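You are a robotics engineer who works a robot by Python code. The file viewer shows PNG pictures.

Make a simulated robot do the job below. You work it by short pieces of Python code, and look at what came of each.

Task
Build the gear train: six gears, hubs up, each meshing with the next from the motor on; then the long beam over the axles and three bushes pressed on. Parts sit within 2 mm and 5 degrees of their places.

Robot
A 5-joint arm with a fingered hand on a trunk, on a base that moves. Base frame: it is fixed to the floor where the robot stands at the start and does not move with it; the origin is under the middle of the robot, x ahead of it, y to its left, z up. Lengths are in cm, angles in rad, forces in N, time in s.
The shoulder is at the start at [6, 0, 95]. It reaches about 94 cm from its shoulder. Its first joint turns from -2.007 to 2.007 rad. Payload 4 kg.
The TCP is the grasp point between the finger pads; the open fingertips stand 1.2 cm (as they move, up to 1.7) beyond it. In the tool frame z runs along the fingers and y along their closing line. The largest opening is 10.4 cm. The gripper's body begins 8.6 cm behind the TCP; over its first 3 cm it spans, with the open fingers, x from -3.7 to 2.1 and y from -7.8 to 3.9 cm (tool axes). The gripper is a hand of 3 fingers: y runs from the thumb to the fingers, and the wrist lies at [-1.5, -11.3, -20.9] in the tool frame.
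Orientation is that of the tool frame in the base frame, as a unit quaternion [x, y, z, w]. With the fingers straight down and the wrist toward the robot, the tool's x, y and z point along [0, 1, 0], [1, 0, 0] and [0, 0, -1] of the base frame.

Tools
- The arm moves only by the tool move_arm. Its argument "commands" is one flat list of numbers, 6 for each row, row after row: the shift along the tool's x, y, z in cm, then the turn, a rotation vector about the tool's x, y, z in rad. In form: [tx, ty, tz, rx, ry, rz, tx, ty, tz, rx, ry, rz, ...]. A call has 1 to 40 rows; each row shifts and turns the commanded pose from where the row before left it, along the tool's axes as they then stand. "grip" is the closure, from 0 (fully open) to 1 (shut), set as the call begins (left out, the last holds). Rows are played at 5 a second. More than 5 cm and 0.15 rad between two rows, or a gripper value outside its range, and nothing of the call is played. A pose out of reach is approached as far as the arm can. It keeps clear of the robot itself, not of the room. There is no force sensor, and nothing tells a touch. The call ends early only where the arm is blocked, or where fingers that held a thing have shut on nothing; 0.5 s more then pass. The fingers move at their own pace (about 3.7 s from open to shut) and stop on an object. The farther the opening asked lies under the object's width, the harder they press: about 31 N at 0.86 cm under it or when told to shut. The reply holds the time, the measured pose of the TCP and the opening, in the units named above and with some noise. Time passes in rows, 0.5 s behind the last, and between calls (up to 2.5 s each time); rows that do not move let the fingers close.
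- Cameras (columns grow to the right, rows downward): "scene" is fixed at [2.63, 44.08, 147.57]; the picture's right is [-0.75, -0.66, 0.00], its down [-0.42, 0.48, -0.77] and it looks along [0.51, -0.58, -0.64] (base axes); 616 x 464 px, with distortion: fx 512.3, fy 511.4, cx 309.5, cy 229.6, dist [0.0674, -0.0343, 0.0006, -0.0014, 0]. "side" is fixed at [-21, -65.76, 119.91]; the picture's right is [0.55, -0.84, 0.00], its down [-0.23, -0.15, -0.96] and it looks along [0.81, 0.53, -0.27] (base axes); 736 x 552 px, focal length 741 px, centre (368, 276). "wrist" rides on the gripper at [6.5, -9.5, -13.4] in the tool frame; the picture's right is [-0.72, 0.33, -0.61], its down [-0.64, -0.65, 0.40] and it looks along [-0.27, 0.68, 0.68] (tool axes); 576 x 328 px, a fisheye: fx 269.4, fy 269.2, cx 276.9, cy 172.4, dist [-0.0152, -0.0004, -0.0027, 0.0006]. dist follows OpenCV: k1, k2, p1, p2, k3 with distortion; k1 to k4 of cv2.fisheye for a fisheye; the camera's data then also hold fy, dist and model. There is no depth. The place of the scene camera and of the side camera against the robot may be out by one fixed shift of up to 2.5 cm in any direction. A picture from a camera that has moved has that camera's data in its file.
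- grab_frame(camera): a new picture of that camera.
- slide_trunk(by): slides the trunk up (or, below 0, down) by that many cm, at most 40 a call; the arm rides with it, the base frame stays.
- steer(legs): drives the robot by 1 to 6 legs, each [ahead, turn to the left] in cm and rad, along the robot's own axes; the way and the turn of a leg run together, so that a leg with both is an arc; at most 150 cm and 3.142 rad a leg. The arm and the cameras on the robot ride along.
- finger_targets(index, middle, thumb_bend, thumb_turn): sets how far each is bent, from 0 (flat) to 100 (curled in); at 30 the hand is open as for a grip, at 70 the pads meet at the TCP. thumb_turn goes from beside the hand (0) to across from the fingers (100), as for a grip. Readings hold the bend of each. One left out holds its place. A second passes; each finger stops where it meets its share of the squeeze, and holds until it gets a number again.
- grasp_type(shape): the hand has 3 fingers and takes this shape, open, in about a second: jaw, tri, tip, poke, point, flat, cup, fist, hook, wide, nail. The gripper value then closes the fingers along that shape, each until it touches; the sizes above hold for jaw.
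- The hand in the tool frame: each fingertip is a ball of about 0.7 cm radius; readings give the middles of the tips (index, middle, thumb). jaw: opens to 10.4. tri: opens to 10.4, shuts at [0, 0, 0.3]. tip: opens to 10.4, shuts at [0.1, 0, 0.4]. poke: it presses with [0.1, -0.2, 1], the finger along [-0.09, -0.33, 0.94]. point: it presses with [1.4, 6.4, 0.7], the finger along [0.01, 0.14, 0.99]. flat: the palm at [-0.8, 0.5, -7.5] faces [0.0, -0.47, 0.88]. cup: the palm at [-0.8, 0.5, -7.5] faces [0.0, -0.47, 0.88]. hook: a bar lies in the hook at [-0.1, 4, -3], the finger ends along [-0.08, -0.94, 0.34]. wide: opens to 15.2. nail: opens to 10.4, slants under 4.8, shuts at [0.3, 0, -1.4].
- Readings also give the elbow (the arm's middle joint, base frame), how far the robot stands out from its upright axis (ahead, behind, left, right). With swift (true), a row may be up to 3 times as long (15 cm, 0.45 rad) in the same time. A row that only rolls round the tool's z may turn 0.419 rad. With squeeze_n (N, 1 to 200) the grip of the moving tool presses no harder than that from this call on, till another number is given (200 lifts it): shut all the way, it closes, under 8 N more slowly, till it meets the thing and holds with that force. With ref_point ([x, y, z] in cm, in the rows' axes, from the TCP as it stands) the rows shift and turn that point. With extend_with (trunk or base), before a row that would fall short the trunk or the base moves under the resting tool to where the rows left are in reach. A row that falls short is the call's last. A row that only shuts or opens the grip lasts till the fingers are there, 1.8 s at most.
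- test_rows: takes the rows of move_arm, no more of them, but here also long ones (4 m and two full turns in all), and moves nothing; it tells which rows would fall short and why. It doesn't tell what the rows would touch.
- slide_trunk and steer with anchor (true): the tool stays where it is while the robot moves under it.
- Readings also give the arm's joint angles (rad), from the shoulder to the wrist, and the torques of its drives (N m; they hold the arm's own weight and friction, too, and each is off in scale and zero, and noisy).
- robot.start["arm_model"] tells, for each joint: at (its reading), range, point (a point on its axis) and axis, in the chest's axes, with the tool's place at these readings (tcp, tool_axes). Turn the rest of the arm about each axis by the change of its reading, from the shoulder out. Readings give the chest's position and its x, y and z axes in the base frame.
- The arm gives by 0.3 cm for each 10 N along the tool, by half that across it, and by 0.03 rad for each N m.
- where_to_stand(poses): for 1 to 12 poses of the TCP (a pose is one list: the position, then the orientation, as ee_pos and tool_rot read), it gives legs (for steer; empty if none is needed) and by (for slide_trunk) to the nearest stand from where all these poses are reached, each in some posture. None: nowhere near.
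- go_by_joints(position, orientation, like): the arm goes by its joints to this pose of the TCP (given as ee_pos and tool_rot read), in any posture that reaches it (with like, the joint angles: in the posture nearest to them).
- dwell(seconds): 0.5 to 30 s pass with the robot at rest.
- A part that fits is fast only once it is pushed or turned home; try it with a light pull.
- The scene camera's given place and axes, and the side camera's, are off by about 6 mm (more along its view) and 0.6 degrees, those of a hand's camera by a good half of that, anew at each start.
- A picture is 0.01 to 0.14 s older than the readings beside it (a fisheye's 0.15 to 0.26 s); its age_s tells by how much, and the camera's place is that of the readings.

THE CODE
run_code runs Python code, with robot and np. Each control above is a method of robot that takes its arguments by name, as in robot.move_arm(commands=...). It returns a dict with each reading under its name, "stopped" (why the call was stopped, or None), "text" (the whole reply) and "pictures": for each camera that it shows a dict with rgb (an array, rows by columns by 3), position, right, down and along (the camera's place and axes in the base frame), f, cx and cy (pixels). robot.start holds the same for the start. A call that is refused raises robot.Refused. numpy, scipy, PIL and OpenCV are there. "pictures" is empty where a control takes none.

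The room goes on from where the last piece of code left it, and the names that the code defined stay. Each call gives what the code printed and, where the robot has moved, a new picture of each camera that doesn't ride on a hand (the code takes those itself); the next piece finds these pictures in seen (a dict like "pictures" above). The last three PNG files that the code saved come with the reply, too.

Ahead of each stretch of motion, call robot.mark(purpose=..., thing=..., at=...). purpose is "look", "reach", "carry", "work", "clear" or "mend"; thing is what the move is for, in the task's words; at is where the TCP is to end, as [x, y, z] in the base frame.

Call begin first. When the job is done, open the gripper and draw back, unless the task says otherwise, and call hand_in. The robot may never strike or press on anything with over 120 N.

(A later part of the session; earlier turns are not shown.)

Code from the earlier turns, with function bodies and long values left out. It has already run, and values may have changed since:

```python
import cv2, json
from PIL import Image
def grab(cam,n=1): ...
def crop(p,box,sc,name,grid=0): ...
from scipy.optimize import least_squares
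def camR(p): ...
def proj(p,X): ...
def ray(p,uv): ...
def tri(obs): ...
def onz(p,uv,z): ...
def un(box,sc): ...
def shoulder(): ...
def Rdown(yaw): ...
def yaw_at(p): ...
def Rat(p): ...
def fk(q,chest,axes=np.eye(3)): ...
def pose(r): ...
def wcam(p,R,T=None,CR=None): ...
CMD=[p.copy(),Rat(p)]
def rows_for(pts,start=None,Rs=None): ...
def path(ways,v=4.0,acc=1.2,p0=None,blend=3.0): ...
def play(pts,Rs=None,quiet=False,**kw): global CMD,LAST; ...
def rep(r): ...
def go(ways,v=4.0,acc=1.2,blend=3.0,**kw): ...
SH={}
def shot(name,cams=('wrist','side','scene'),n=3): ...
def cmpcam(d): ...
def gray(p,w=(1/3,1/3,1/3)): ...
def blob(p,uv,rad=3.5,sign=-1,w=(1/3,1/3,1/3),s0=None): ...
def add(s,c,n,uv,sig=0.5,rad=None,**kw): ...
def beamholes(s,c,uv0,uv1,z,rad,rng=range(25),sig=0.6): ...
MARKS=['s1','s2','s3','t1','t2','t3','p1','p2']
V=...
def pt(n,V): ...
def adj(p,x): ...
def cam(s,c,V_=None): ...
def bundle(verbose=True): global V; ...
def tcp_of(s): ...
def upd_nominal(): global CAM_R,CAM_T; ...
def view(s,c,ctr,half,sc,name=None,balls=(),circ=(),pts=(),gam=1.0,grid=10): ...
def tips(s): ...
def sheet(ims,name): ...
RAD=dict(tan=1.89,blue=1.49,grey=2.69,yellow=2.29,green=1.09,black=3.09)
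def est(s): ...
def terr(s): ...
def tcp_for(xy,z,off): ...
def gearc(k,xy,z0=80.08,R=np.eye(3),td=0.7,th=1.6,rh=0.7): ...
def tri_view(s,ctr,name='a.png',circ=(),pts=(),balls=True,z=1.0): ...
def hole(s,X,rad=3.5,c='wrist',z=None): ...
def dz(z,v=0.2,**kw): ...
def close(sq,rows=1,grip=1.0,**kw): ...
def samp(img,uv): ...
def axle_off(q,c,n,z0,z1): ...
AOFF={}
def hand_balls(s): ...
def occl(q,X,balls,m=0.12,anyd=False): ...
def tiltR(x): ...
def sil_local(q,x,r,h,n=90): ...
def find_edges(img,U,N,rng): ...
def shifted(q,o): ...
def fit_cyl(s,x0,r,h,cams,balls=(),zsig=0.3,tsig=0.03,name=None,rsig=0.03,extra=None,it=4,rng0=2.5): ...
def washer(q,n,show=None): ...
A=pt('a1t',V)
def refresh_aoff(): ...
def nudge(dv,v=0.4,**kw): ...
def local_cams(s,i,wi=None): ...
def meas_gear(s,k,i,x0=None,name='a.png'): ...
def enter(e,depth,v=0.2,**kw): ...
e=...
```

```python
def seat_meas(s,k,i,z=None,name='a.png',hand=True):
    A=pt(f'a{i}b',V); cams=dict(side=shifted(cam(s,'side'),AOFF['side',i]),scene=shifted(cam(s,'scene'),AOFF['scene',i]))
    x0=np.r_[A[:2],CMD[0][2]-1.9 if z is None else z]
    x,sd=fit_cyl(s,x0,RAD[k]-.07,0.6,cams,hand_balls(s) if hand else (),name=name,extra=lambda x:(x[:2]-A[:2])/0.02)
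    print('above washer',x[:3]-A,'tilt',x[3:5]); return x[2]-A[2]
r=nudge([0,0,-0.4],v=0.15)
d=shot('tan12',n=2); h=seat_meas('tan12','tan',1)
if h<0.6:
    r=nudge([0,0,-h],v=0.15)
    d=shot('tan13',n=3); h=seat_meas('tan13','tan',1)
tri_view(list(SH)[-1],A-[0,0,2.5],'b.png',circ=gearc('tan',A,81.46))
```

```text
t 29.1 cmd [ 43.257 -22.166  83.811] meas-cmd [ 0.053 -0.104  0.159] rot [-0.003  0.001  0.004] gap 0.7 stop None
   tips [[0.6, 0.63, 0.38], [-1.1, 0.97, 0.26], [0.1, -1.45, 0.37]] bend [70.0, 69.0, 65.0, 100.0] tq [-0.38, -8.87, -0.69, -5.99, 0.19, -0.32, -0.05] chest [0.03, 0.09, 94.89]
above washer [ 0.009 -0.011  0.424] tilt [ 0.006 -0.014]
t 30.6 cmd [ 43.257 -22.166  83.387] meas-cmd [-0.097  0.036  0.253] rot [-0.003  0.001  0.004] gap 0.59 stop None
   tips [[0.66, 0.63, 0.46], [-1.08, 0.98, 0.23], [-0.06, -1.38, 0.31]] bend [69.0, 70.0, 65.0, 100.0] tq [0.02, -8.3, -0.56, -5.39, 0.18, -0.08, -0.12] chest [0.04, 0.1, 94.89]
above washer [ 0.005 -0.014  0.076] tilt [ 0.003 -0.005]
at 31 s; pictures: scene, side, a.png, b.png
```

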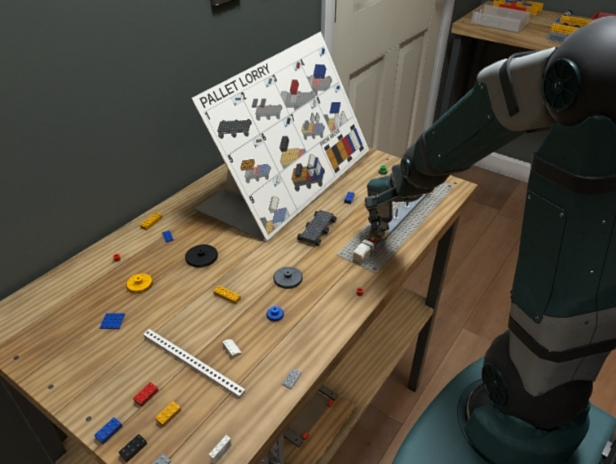

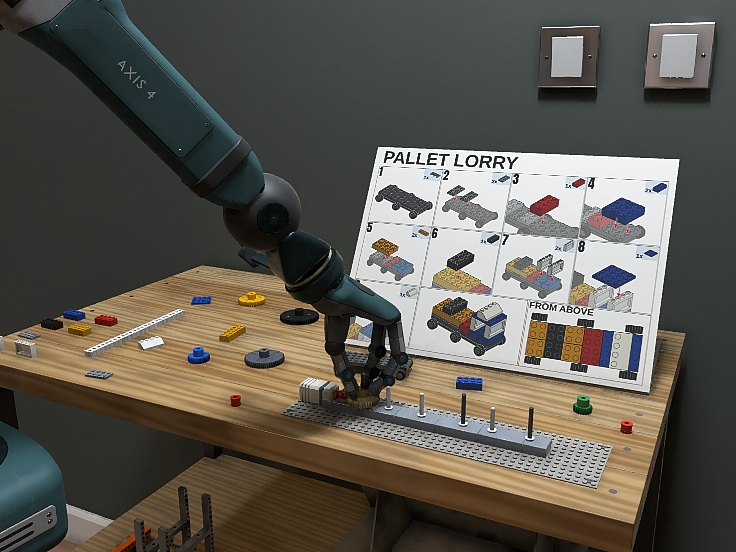

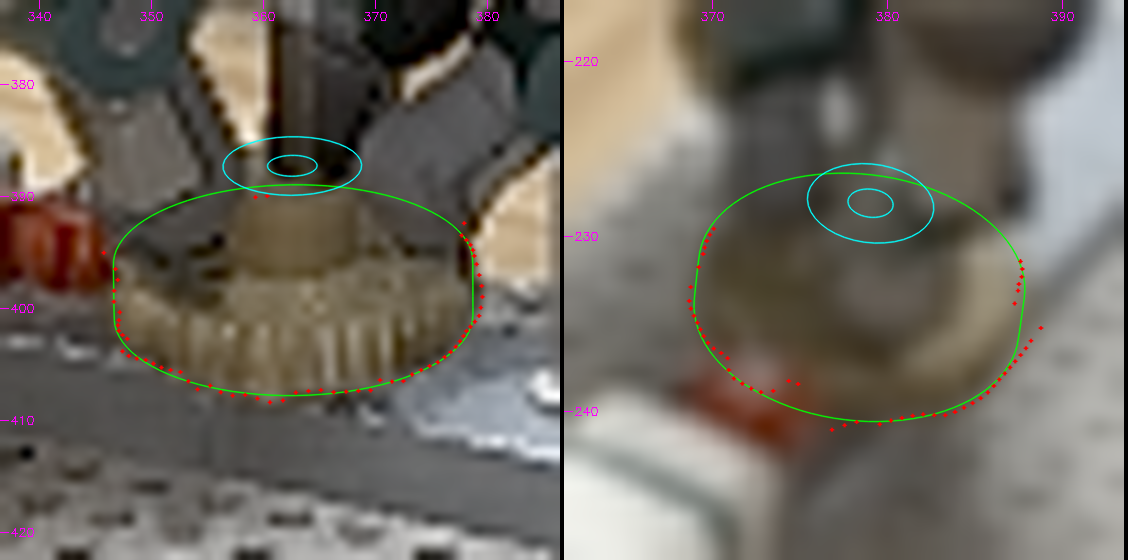

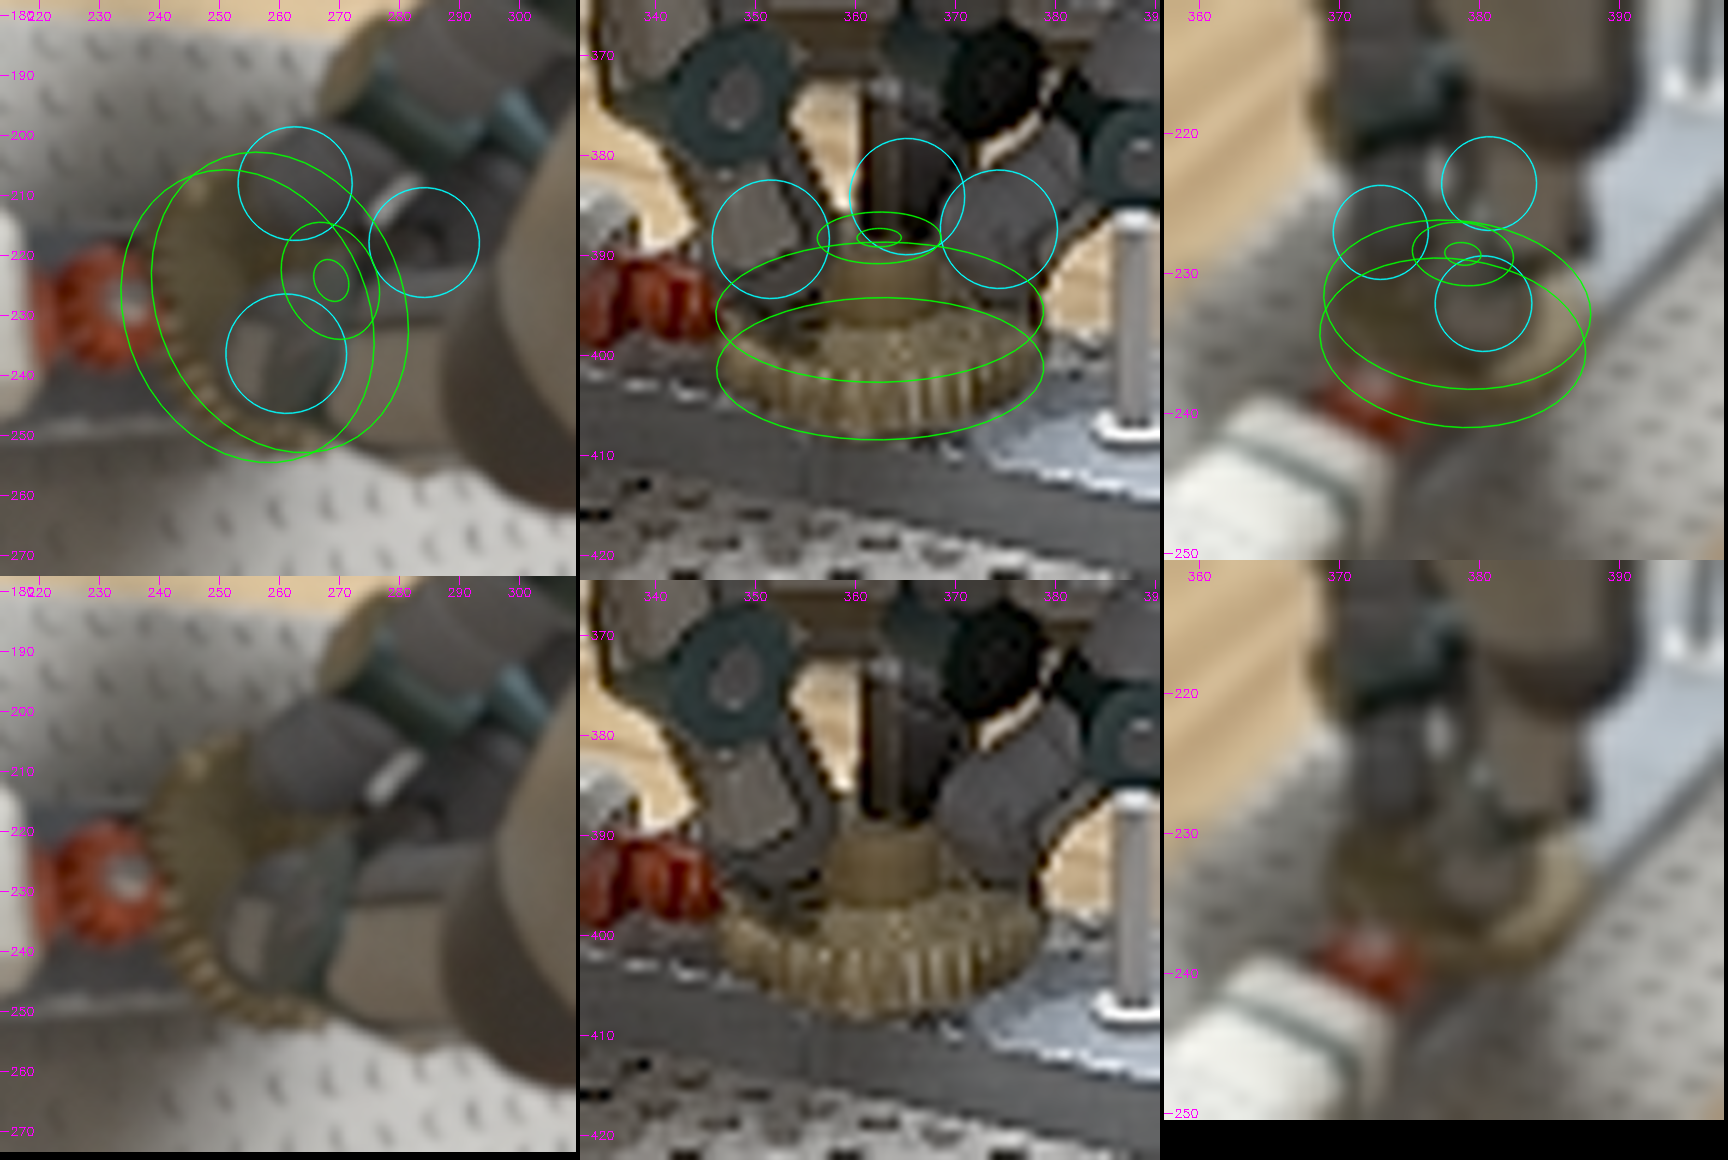

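```python
def release(grip=0.72): return close(4,grip=grip)
robot.mark(purpose='clear',thing='tan gear',at=list(CMD[0]+[0,0,4]))
r=release()
HUB=np.array([-0.25,0.05]); ERR=np.array([-0.08,-0.08])
def to_part(k,label,via=(),zh=84.0,up=88.5):
    X=pt(k,V); g=tcp_for(X,zh,HUB+ERR)
    robot.mark(purpose='reach',thing=label,at=[g[0],g[1],X[2]+0.25])
    pts=path([np.r_[CMD[0][:2],up]]+list(via)+[g+[0,0,3.5],g],3.8,0.9,blend=2.0)
    return play(pts+[pts[-1]])
r=to_part('blue','blue gear')
d=shot('blue0'); print(terr('blue0'))
seat_meas('blue0','tan',1,81.55,'b.png',hand=False)
def hub_in_tool(s,X,rad=3.5):
    Xw,uv=hole(s,X,rad); p,R=tcp_of(s); zc=CMD[0][2]+0.04
    o,dd=ray(cam(s,'wrist'),uv); o=R.T@(o-p); dd=R.T@dd; t=o+dd*((zc-X[2])-o[2])/dd[2]
    print('hub seen in tool frame',t,'px',uv,'world',Xw-X); return t
t=hub_in_tool('blue0',pt('blue',V))
tri_view('blue0',pt('blue',V)+[0,0,.7],circ=gearc('blue',V['blue']))
```

```text
t 31.8 cmd [ 43.257 -22.166  83.387] meas-cmd [-0.007 -0.044  0.093] rot [-0.002  0.004  0.004] gap 3.16 stop None
   tips [[0.63, 2.21, 0.29], [-1.09, 2.1, 0.44], [0.07, -2.26, 0.32]] bend [59.0, 59.0, 58.0, 100.0] tq [-0.93, -9.13, -0.48, -6.72, 0.18, -0.59, 0.02] chest [0.02, 0.08, 94.89]
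t 34.8 cmd [44.495  5.491 84.   ] meas-cmd [-0.145 -0.021 -0.09 ] rot [-0.     0.003 -0.001] gap 3.13 stop None
   tips [[0.63, 2.21, 0.29], [-1.09, 2.1, 0.44], [0.1, -2.24, 0.32]] bend [59.0, 59.0, 58.0, 100.0] tq [-1.44, -6.93, -0.37, -6.22, 0.16, -0.64, 0.05] chest [0.02, 0.09, 94.89]
[-0.094 -0.1    0.044]
above washer [-0.001 -0.004  0.06 ] tilt [-0.009  0.005]
hub seen in tool frame [-0.14  -0.04   2.312] px [253.111 228.739] world [-0.095  0.015  0.   ]
at 35 s; pictures: scene, side, b.png, a.png
```

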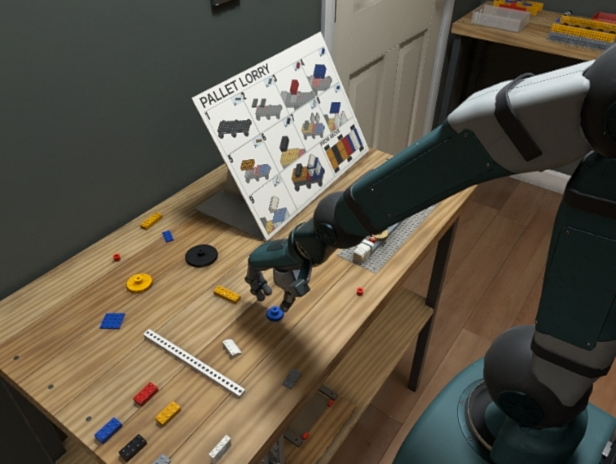

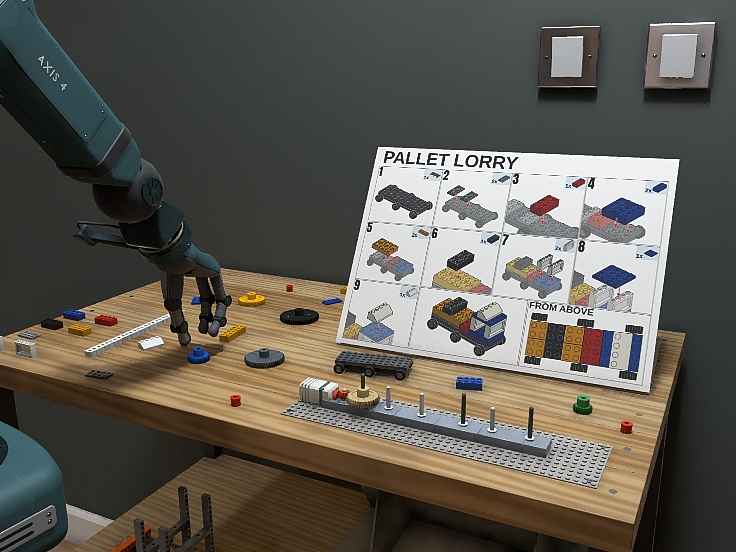

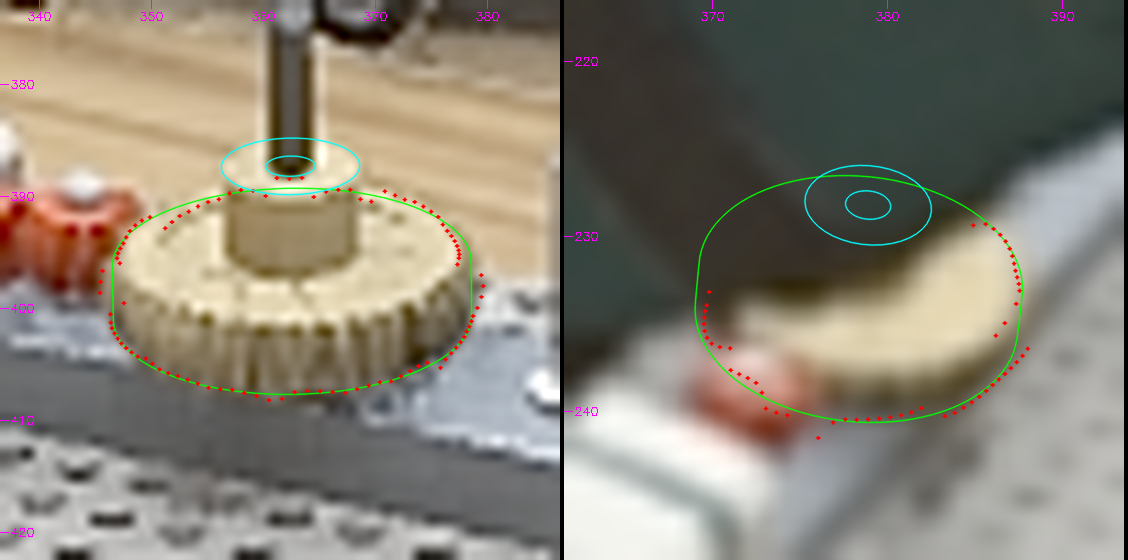

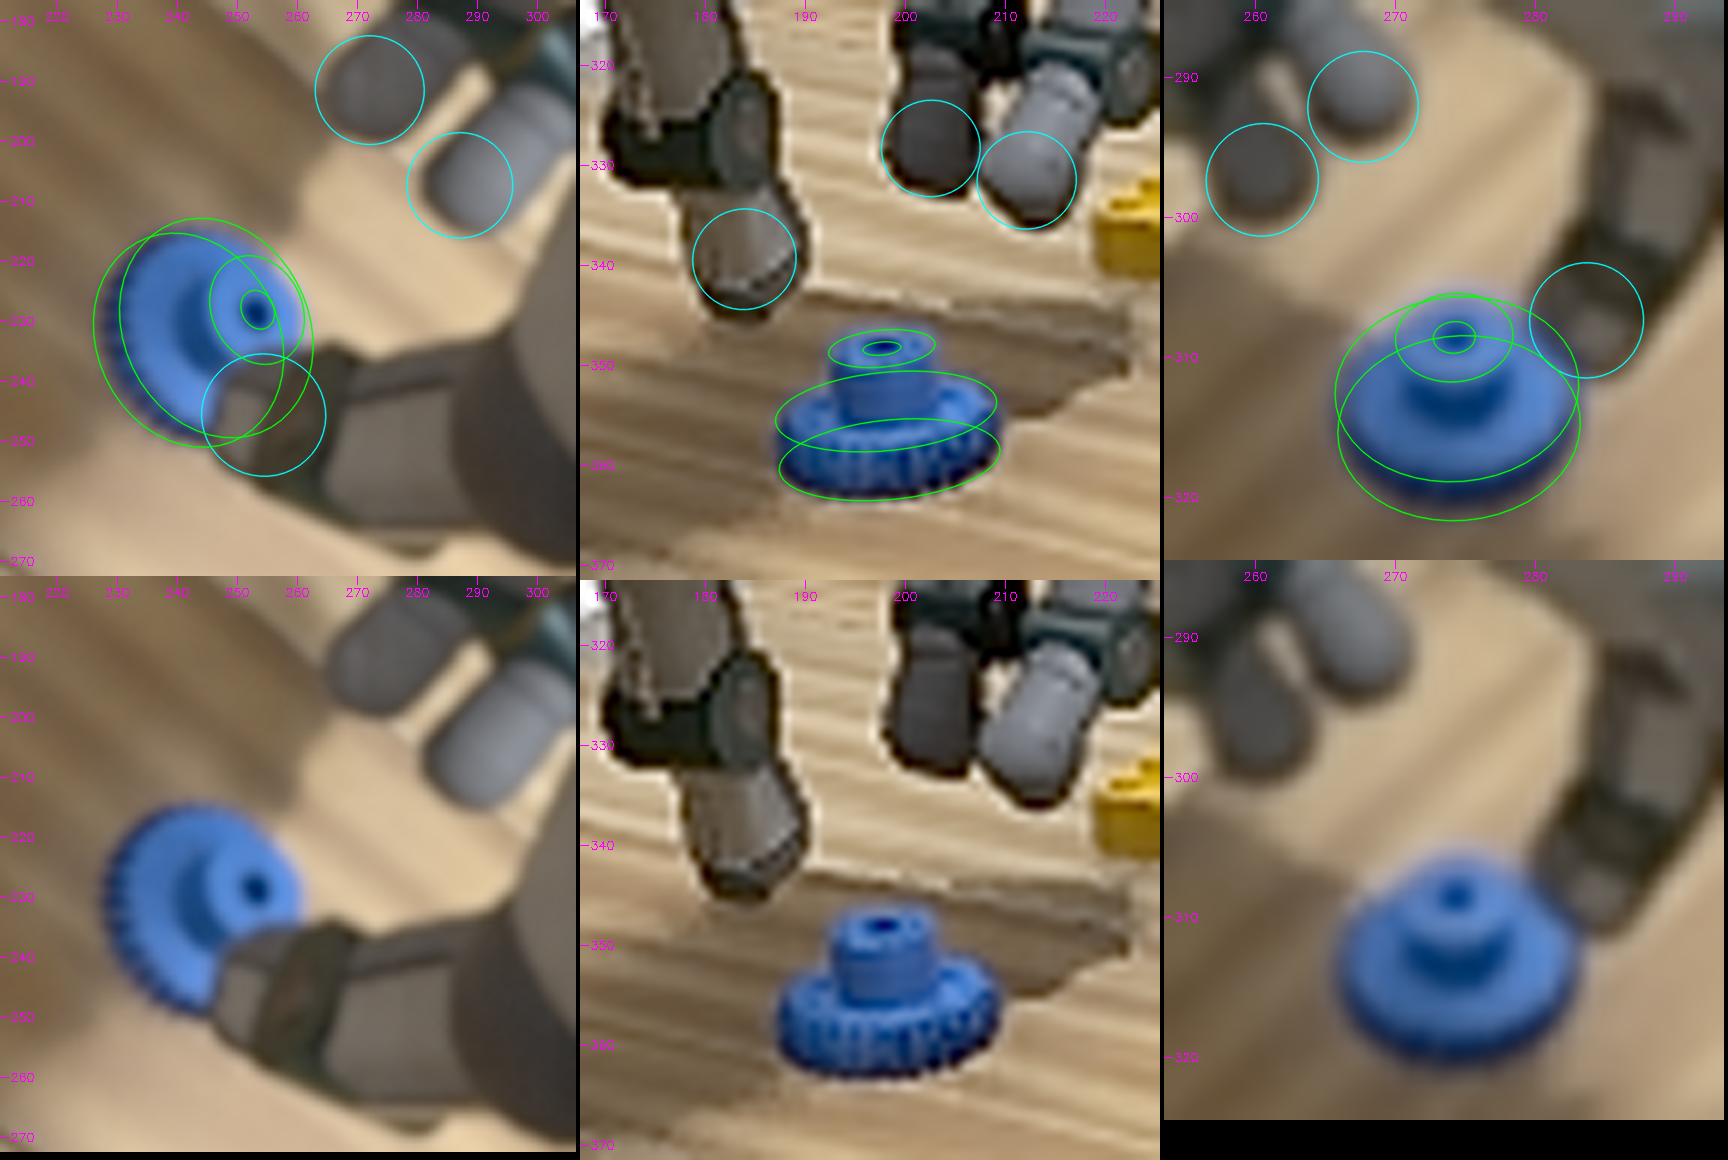

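```python
HUBC=np.array([-0.27,-0.02])
def descend(t,z,hub=None,**kw):
    hub=HUBC if hub is None else hub
    dv=CMD[1]@np.r_[t[:2]-hub,0]; g=CMD[0]+dv; g[2]=z
    pts=path([g+[0,0,1.2],g],0.7,0.3,blend=0.4); return play(pts,**kw)
r=descend(t,81.95)
r=close(4)
r=close(8,rows=2)
d=shot('blue1')
tri_view('blue1',pt('blue',V),circ=gearc('blue',V['blue']),z=1.2)
```

```text
t 36.3 cmd [44.462  5.618 81.95 ] meas-cmd [-0.152 -0.098  0.06 ] rot [ 0.003  0.003 -0.002] gap 3.13 stop None
   tips [[0.63, 2.21, 0.29], [-1.09, 2.1, 0.44], [0.1, -2.24, 0.32]] bend [59.0, 59.0, 58.0, 100.0] tq [-0.78, -7.01, -0.58, -6.25, 0.19, -0.64, 0.0] chest [0.02, 0.09, 94.89]
t 38.4 cmd [44.462  5.618 81.95 ] meas-cmd [-0.142 -0.108  0.07 ] rot [ 0.001  0.001 -0.   ] gap 0.39 stop None
   tips [[0.55, 0.8, 0.42], [-1.15, 0.93, 0.42], [0.06, -1.16, 0.29]] bend [69.0, 68.0, 68.0, 100.0] tq [-1.08, -7.29, -0.57, -6.04, 0.18, -0.4, 0.01] chest [0.02, 0.09, 94.89]
t 38.9 cmd [44.462  5.618 81.95 ] meas-cmd [-0.142 -0.118  0.06 ] rot [ 0.003  0.003 -0.002] gap 0.47 stop None
   tips [[0.59, 0.71, 0.41], [-1.07, 0.9, 0.43], [0.06, -1.16, 0.29]] bend [70.0, 69.0, 67.0, 100.0] tq [-1.23, -7.14, -0.41, -6.07, 0.17, -0.57, 0.06] chest [0.02, 0.09, 94.89]
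at 39 s; pictures: scene, side, a.png
```

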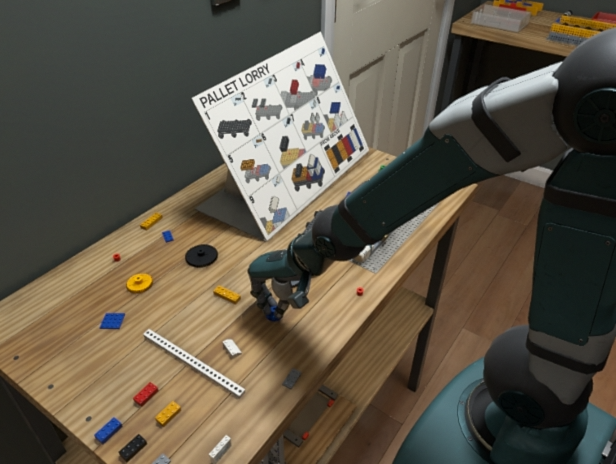

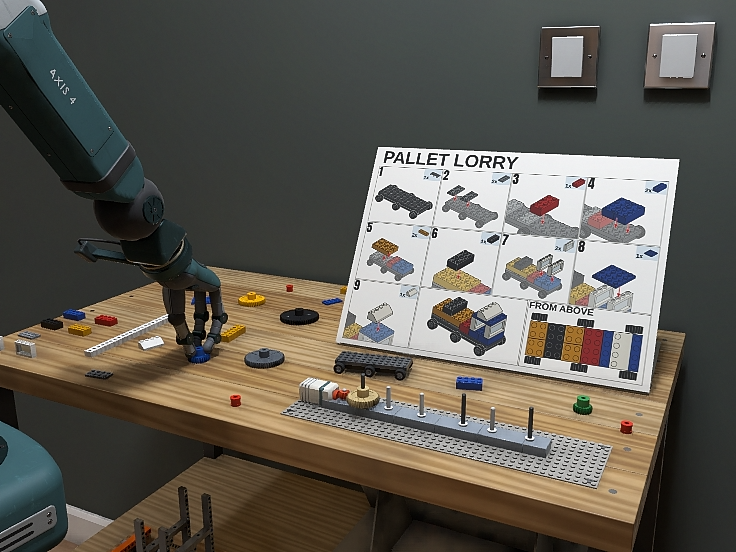

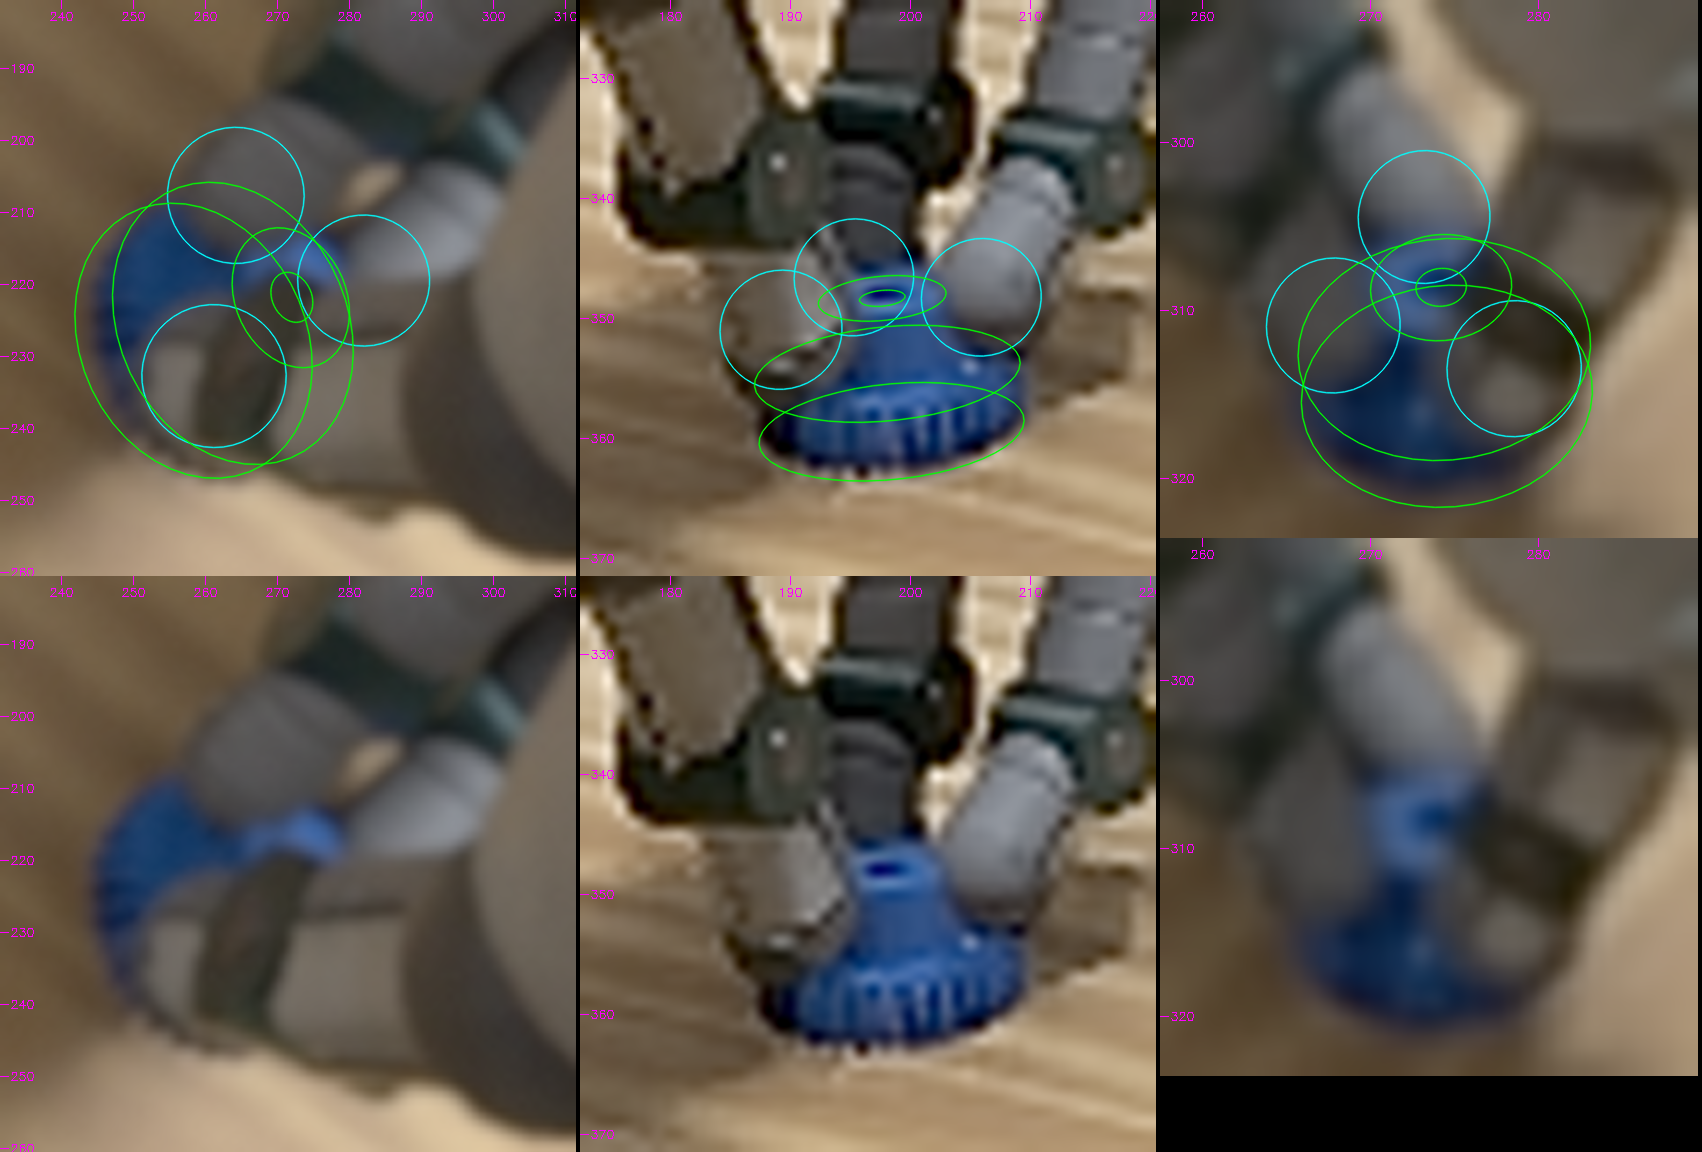

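```python
def carry_gear(k,i,via=(),off=(-0.3,0.0),up=89.0):
    A=pt(f'a{i}t',V); g=tcp_for(A,A[2]+1.88+0.7,np.array(off))
    robot.mark(purpose='carry',thing=k+' gear',at=[g[0],g[1],83.4])
    pts=path([np.r_[CMD[0][:2],86.5]]+list(via)+[np.r_[g[:2],max(up,g[2]+2.5)],g],3.4,0.7,blend=2.0)
    return play(pts+[pts[-1]])
r=carry_gear('blue',2,via=[[44.5,-12,90]],up=89.5)
d=shot('blue2',n=4); e=meas_gear('blue2','blue',2)
```

```text
t 42.4 cmd [ 43.534 -25.306  86.5  ] meas-cmd [ 0.186  0.006 -0.09 ] rot [ 0.     0.    -0.002] gap 0.5 stop None
   tips [[0.56, 0.72, 0.36], [-1.07, 0.9, 0.43], [0.02, -1.18, 0.33]] bend [70.0, 69.0, 67.0, 100.0] tq [-1.15, -9.64, -0.63, -6.93, 0.2, -0.66, 0.03] chest [0.03, 0.08, 94.89]
washer [-1.481  0.5  ] 0.35
('wrist', 'side', 'scene') [ 0.004 -0.273  0.841] [ 0.028 -0.033 -0.02   0.022  0.021] [0.036 0.031 0.027]
('side', 'scene') [ 0.045 -0.205  0.782] [ 0.023 -0.012  0.017 -0.003] [0.054 0.038 0.034]
('wrist', 'side') [-0.02  -0.274  0.853] [ 0.033 -0.031 -0.006  0.024] [0.039 0.03  0.028]
('wrist', 'side', 'scene') [-0.003 -0.271  0.843] [ 0.029 -0.031 -0.02   0.022  0.021] [0.036 0.029 0.026]
in cmd tool frame [-0.521  0.157  1.737]
at 42 s; pictures: scene, side, a.png
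```

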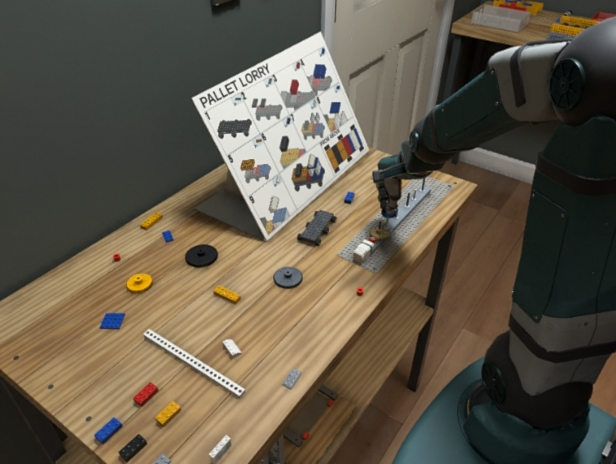

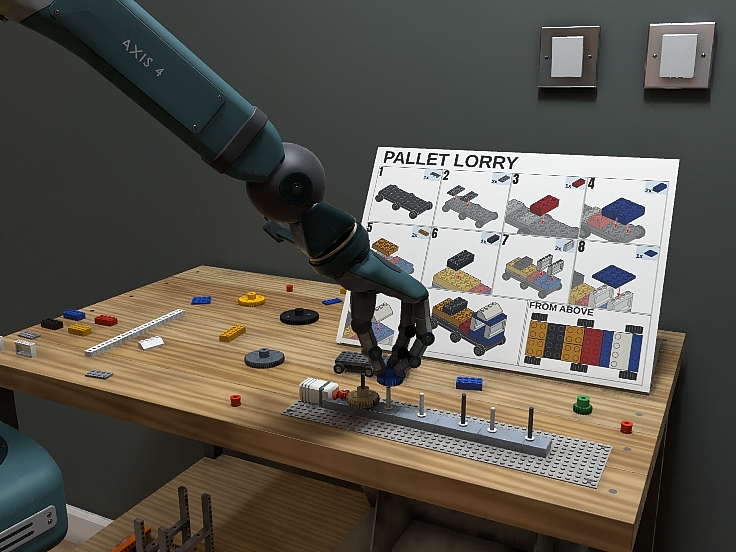

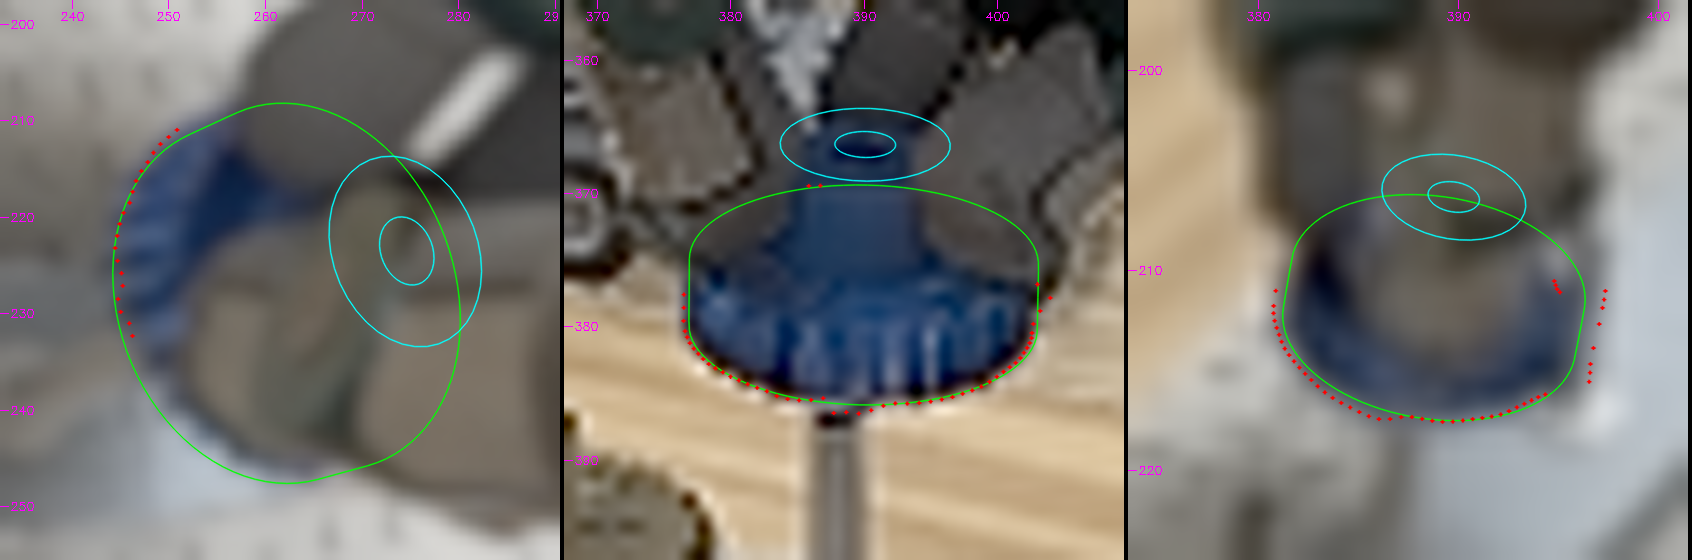

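```python
def lm_view(s,name='b.png',q=None):
    q=q or cam(s,'wrist'); b=(90,140,400,328); sc=5
    im=crop(255*(q['rgb']/255)**0.65,b,sc,None,10); tp=lambda X:(((proj(q,X)-b[:2]+0.5)*sc-0.5)*16).round().astype(np.int32); a=np.linspace(0,6.283,30)
    for n in ['pin']+[f'a{i}{t}' for i in range(1,7) for t in 'bt']+MARKS:
        X=pt(n,V); rr=.24 if n=='pin' or n[-1]=='t' else .5
        cv2.polylines(im,[tp(X+np.c_[rr*np.cos(a),rr*np.sin(a),a*0])],True,(0,255,0),1,cv2.LINE_AA,4)
    Image.fromarray(im).save(name)
def plate_xy(s_,t_):
    a=V['ax']; u=np.array([np.cos(a[2]),np.sin(a[2])]); w=np.array([-u[1],u[0]]); return a[:2]+np.multiply.outer(s_,u)+np.multiply.outer(t_,w)
def ortho(q,z,s0=-14,s1=30,t0=-10,t1=12,res=0.05):
    S_,T_=np.meshgrid(np.arange(s0,s1,res),np.arange(t1,t0,-res)); P=plate_xy(S_.ravel(),T_.ravel()); U=proj(q,np.c_[P,np.full(len(P),z)]).astype(np.float32)
    return cv2.remap(q['rgb'].astype(np.float32),U[:,0].reshape(S_.shape),U[:,1].reshape(S_.shape),cv2.INTER_CUBIC)
lm_view('blue2')
Image.fromarray(np.clip(np.vstack([np.hstack([ortho(cam(s,'wrist'),80.3) for s in ss]) for ss in(('w1','tan7'),('blue2','w2'))]),0,255).astype(np.uint8)).save('c.png')
```

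```text
at 42 s; pictures: b.png, c.png
```

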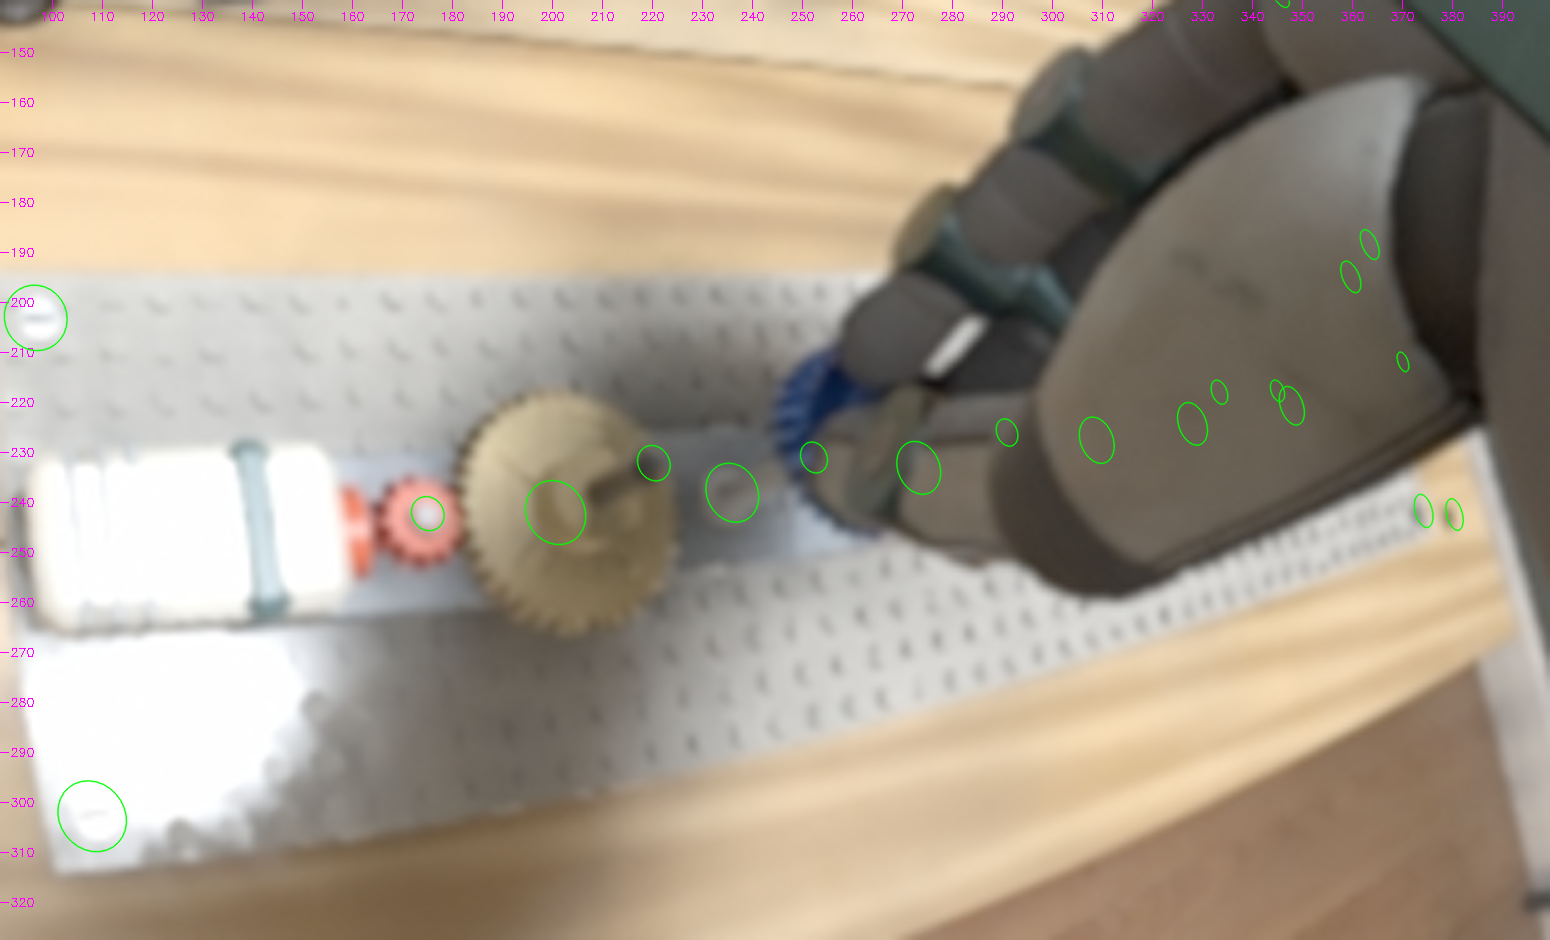

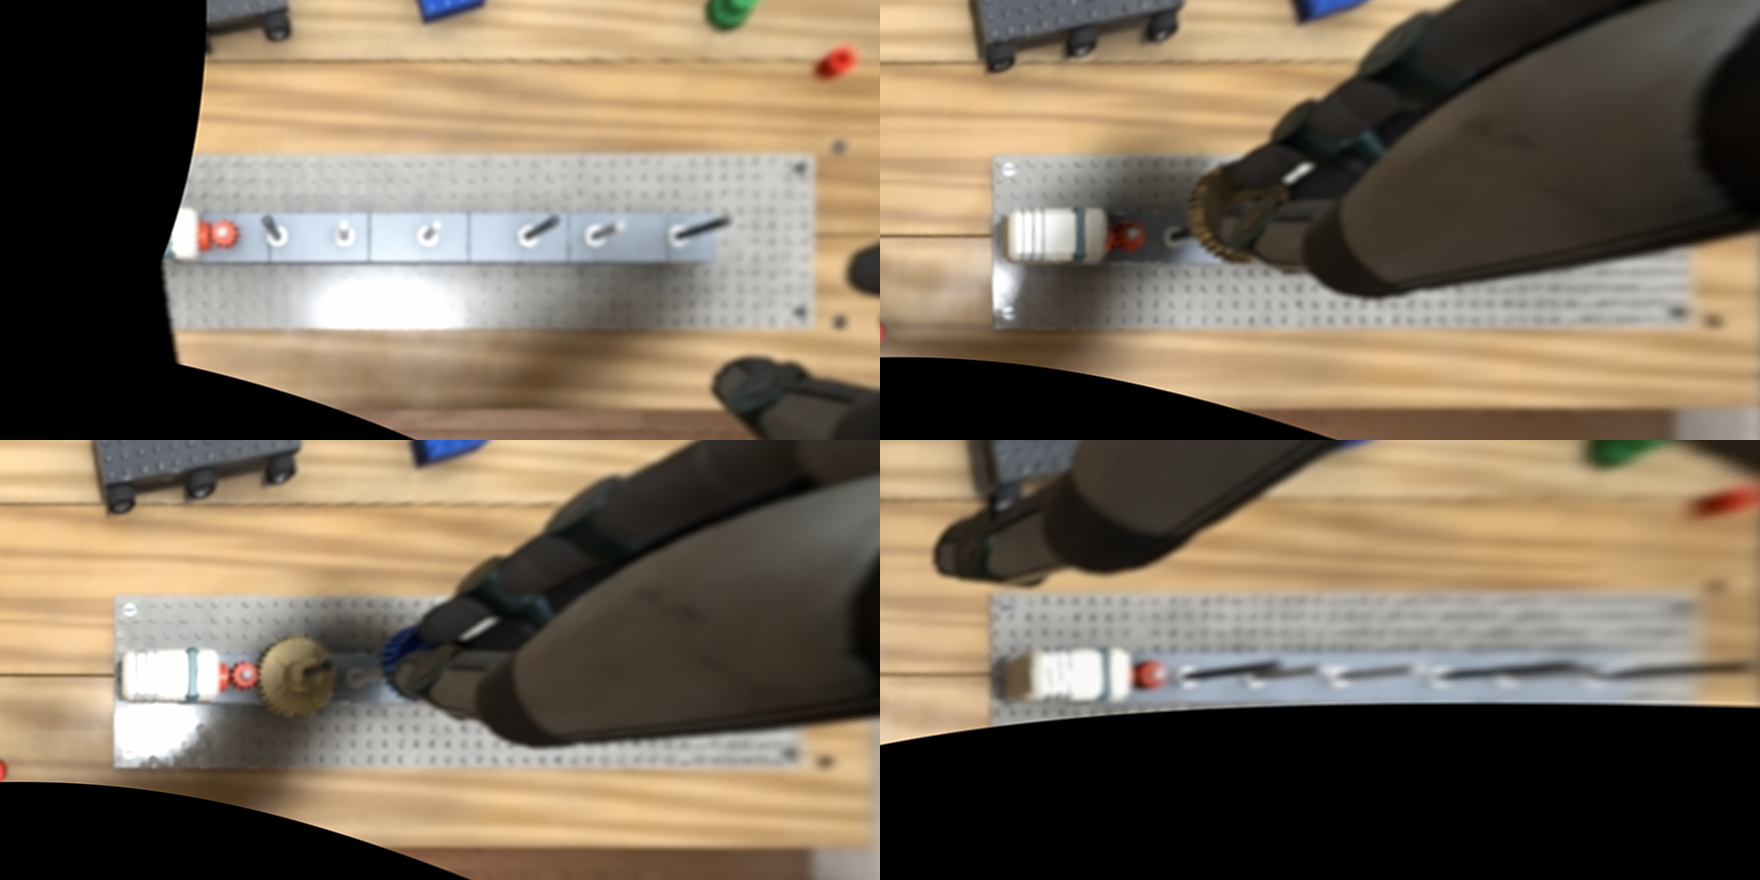

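```python
HANDPOLY=np.array([(240,205),(258,185),(283,158),(343,106),(576,95),(576,328),(390,328),(386,232),(330,270),(290,270),(248,260),(240,245)],np.float32)
def wfree(U): return np.array([cv2.pointPolygonTest(HANDPOLY,(float(u),float(v)),False)<0 and 6<u<570 and 6<v<321 and np.hypot(u-277,v-172)<282 for u,v in U])
EDG=dict(far=4.3,near=-4.4); ZP=80.15
def edge_obs(q,nm,balls=(),rng=4):
    ss=np.arange(-7,26,0.4); P=np.c_[plate_xy(ss,ss*0+EDG[nm]),ss*0+ZP]; U=proj(q,P); U2=proj(q,np.c_[plate_xy(ss+.05,ss*0+EDG[nm]),ss*0+ZP])
    T=U2-U; T/=np.linalg.norm(T,axis=1)[:,None]; N=np.c_[-T[:,1],T[:,0]]
    ok=wfree(U)&~occl(q,P,balls,0.3); P,U,N,ss=P[ok],U[ok],N[ok],ss[ok]
    if not len(P): return P,U,N,ss
    im=q['rgb']; sat=(im[...,0]-im[...,2])*1.0; t,g=find_edges(np.dstack([sat]*3),U,N,rng); ok=g>5
    return P[ok],(U+t[:,None]*N)[ok],N[ok],ss[ok]
def st(X):
    a=V['ax']; u=np.array([np.cos(a[2]),np.sin(a[2])]); w=np.array([-u[1],u[0]]); d=np.array(X)[...,:2]-a[:2]; return d@u,d@w
for s in('w1','tan7','blue2'):
    q=cam(s,'wrist')
    for nm in EDG:
        P,E,N,ss=edge_obs(q,nm); t=np.array([st(onz(q,e,ZP))[1] for e in E]); print(s,nm,len(t),ss[[0,-1]],np.median(t).round(3),t.std().round(3),np.polyfit(ss,t,1))
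```

```text
w1 far 74 [-3.4 25.8] 4.399 0.014 [0.001 4.388]
w1 near 65 [-3.4 22.2] -4.442 0.021 [-0.001 -4.433]
tan7 far 24 [-7.   2.2] 4.358 0.013 [0.002 4.362]
tan7 near 83 [-7.  25.8] -4.422 0.017 [ 0.001 -4.435]
blue2 far 35 [-7.   6.6] 4.306 0.014 [-0.002  4.303]
blue2 near 65 [-7.  25.8] -4.403 0.021 [-0.002 -4.394]
at 42 s; pictures: none, as the robot has not moved
```

```python
EDG=dict(far=4.36,near=-4.42); SEATED=[('tan',1)]
def refine_wrist(s,held=()):
    q0=cam(s,'wrist'); x=np.zeros(6)
    for it in range(3):
        q=adj(q0,x); D=[]
        for nm in EDG:
            P,E,N,ss=edge_obs(q,nm,held,[5,2.5,2][it])
            if len(P): D.append((P,E,N,np.full(len(P),0.5)))
        for k,i in SEATED:
            xx=np.r_[pt(f'a{i}b',V)+[0,0,0.07],0,0]; L,N=sil_local(q,xx,RAD[k]-0.09,0.6); P=xx[:3]+L; U=proj(q,P)
            t,g=find_edges(q['rgb'],U,N,[4,2,1.5][it])
            oth=[(pt(f'a{j}b',V)+[0,0,.3],RAD[kk]) for kk,j in SEATED if j!=i]+[(pt('pin',V)-[0,0,.5],.75),(pt(f'a{i}b',V)+[0,0,1.5],.8)]
            ok=wfree(U)&(g>4)&~occl(q,P,list(held)+oth,0.15,anyd=True)
            if ok.any(): D.append((P[ok],(U+t[:,None]*N[:,:2])[ok],N[ok,:2],np.full(ok.sum(),0.4)))
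        u=proj(q,pt('pin',V))
        if wfree(u)[0] and not occl(q,pt('pin',V)[None],held)[0]:
            b=blob(q,u[0],4,sign=1,w=(0,.5,.5))
            if np.linalg.norm(b-u[0])<4: D.append((np.array([pt('pin',V)]*2),np.array([b,b]),np.eye(2),np.full(2,2.0)))
        def f(x):
            q=adj(q0,x); out=[]
            for P,E,N,w in D:
                e=((proj(q,P)-E)*N).sum(1); out.append(w*np.sign(e)*np.sqrt(np.log1p((e/0.7)**2)))
            return np.concatenate(out+[x[:3]/0.08,x[3:]/0.002])
        x=least_squares(f,x,x_scale=[.05]*3+[.002]*3).x
    return adj(q0,x),x
def local_cams(s,i,held=()):
    q,x=refine_wrist(s,held); print('wrist fix',x)
    return dict(wrist=q,side=shifted(cam(s,'side'),AOFF['side',i]),scene=shifted(cam(s,'scene'),AOFF['scene',i]))
def meas_gear(s,k,i,x0=None,name='a.png'):
    A=pt(f'a{i}t',V); hb=hand_balls(s); c=SH[s]['cmd']
    if x0 is None: x0=np.r_[A[:2],c[0][2]-1.86]
    cams=local_cams(s,i,[(x0+[0,0,.3],RAD[k]+.2)])
    for n,use in enumerate((('wrist','side','scene'),('side','scene'),('wrist','side'),('wrist','side','scene'))):
        x,sd=fit_cyl(s,x0,RAD[k]-.07,0.6,{c:cams[c] for c in use},hb,name=name,tsig=0.02); x0=x[:3]
        if n: print(use,x[:3]-A,x[3:],sd[:3])
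    print('in cmd tool frame',c[1].T@(x[:3]-c[0]))
    return x[:3]-A
e=meas_gear('blue2','blue',2)
```

```text
wrist fix [ 0.044 -0.036 -0.105 -0.001 -0.     0.   ]
('side', 'scene') [ 0.025 -0.221  0.781] [ 0.013 -0.005  0.017  0.001] [0.053 0.037 0.033]
('wrist', 'side') [ 0.041 -0.257  0.811] [ 0.019 -0.02  -0.009  0.025] [0.035 0.029 0.028]
('wrist', 'side', 'scene') [ 0.047 -0.248  0.808] [ 0.018 -0.02  -0.019  0.027  0.01 ] [0.031 0.027 0.025]
in cmd tool frame [-0.473  0.184  1.772]
at 42 s; pictures: a.png
```

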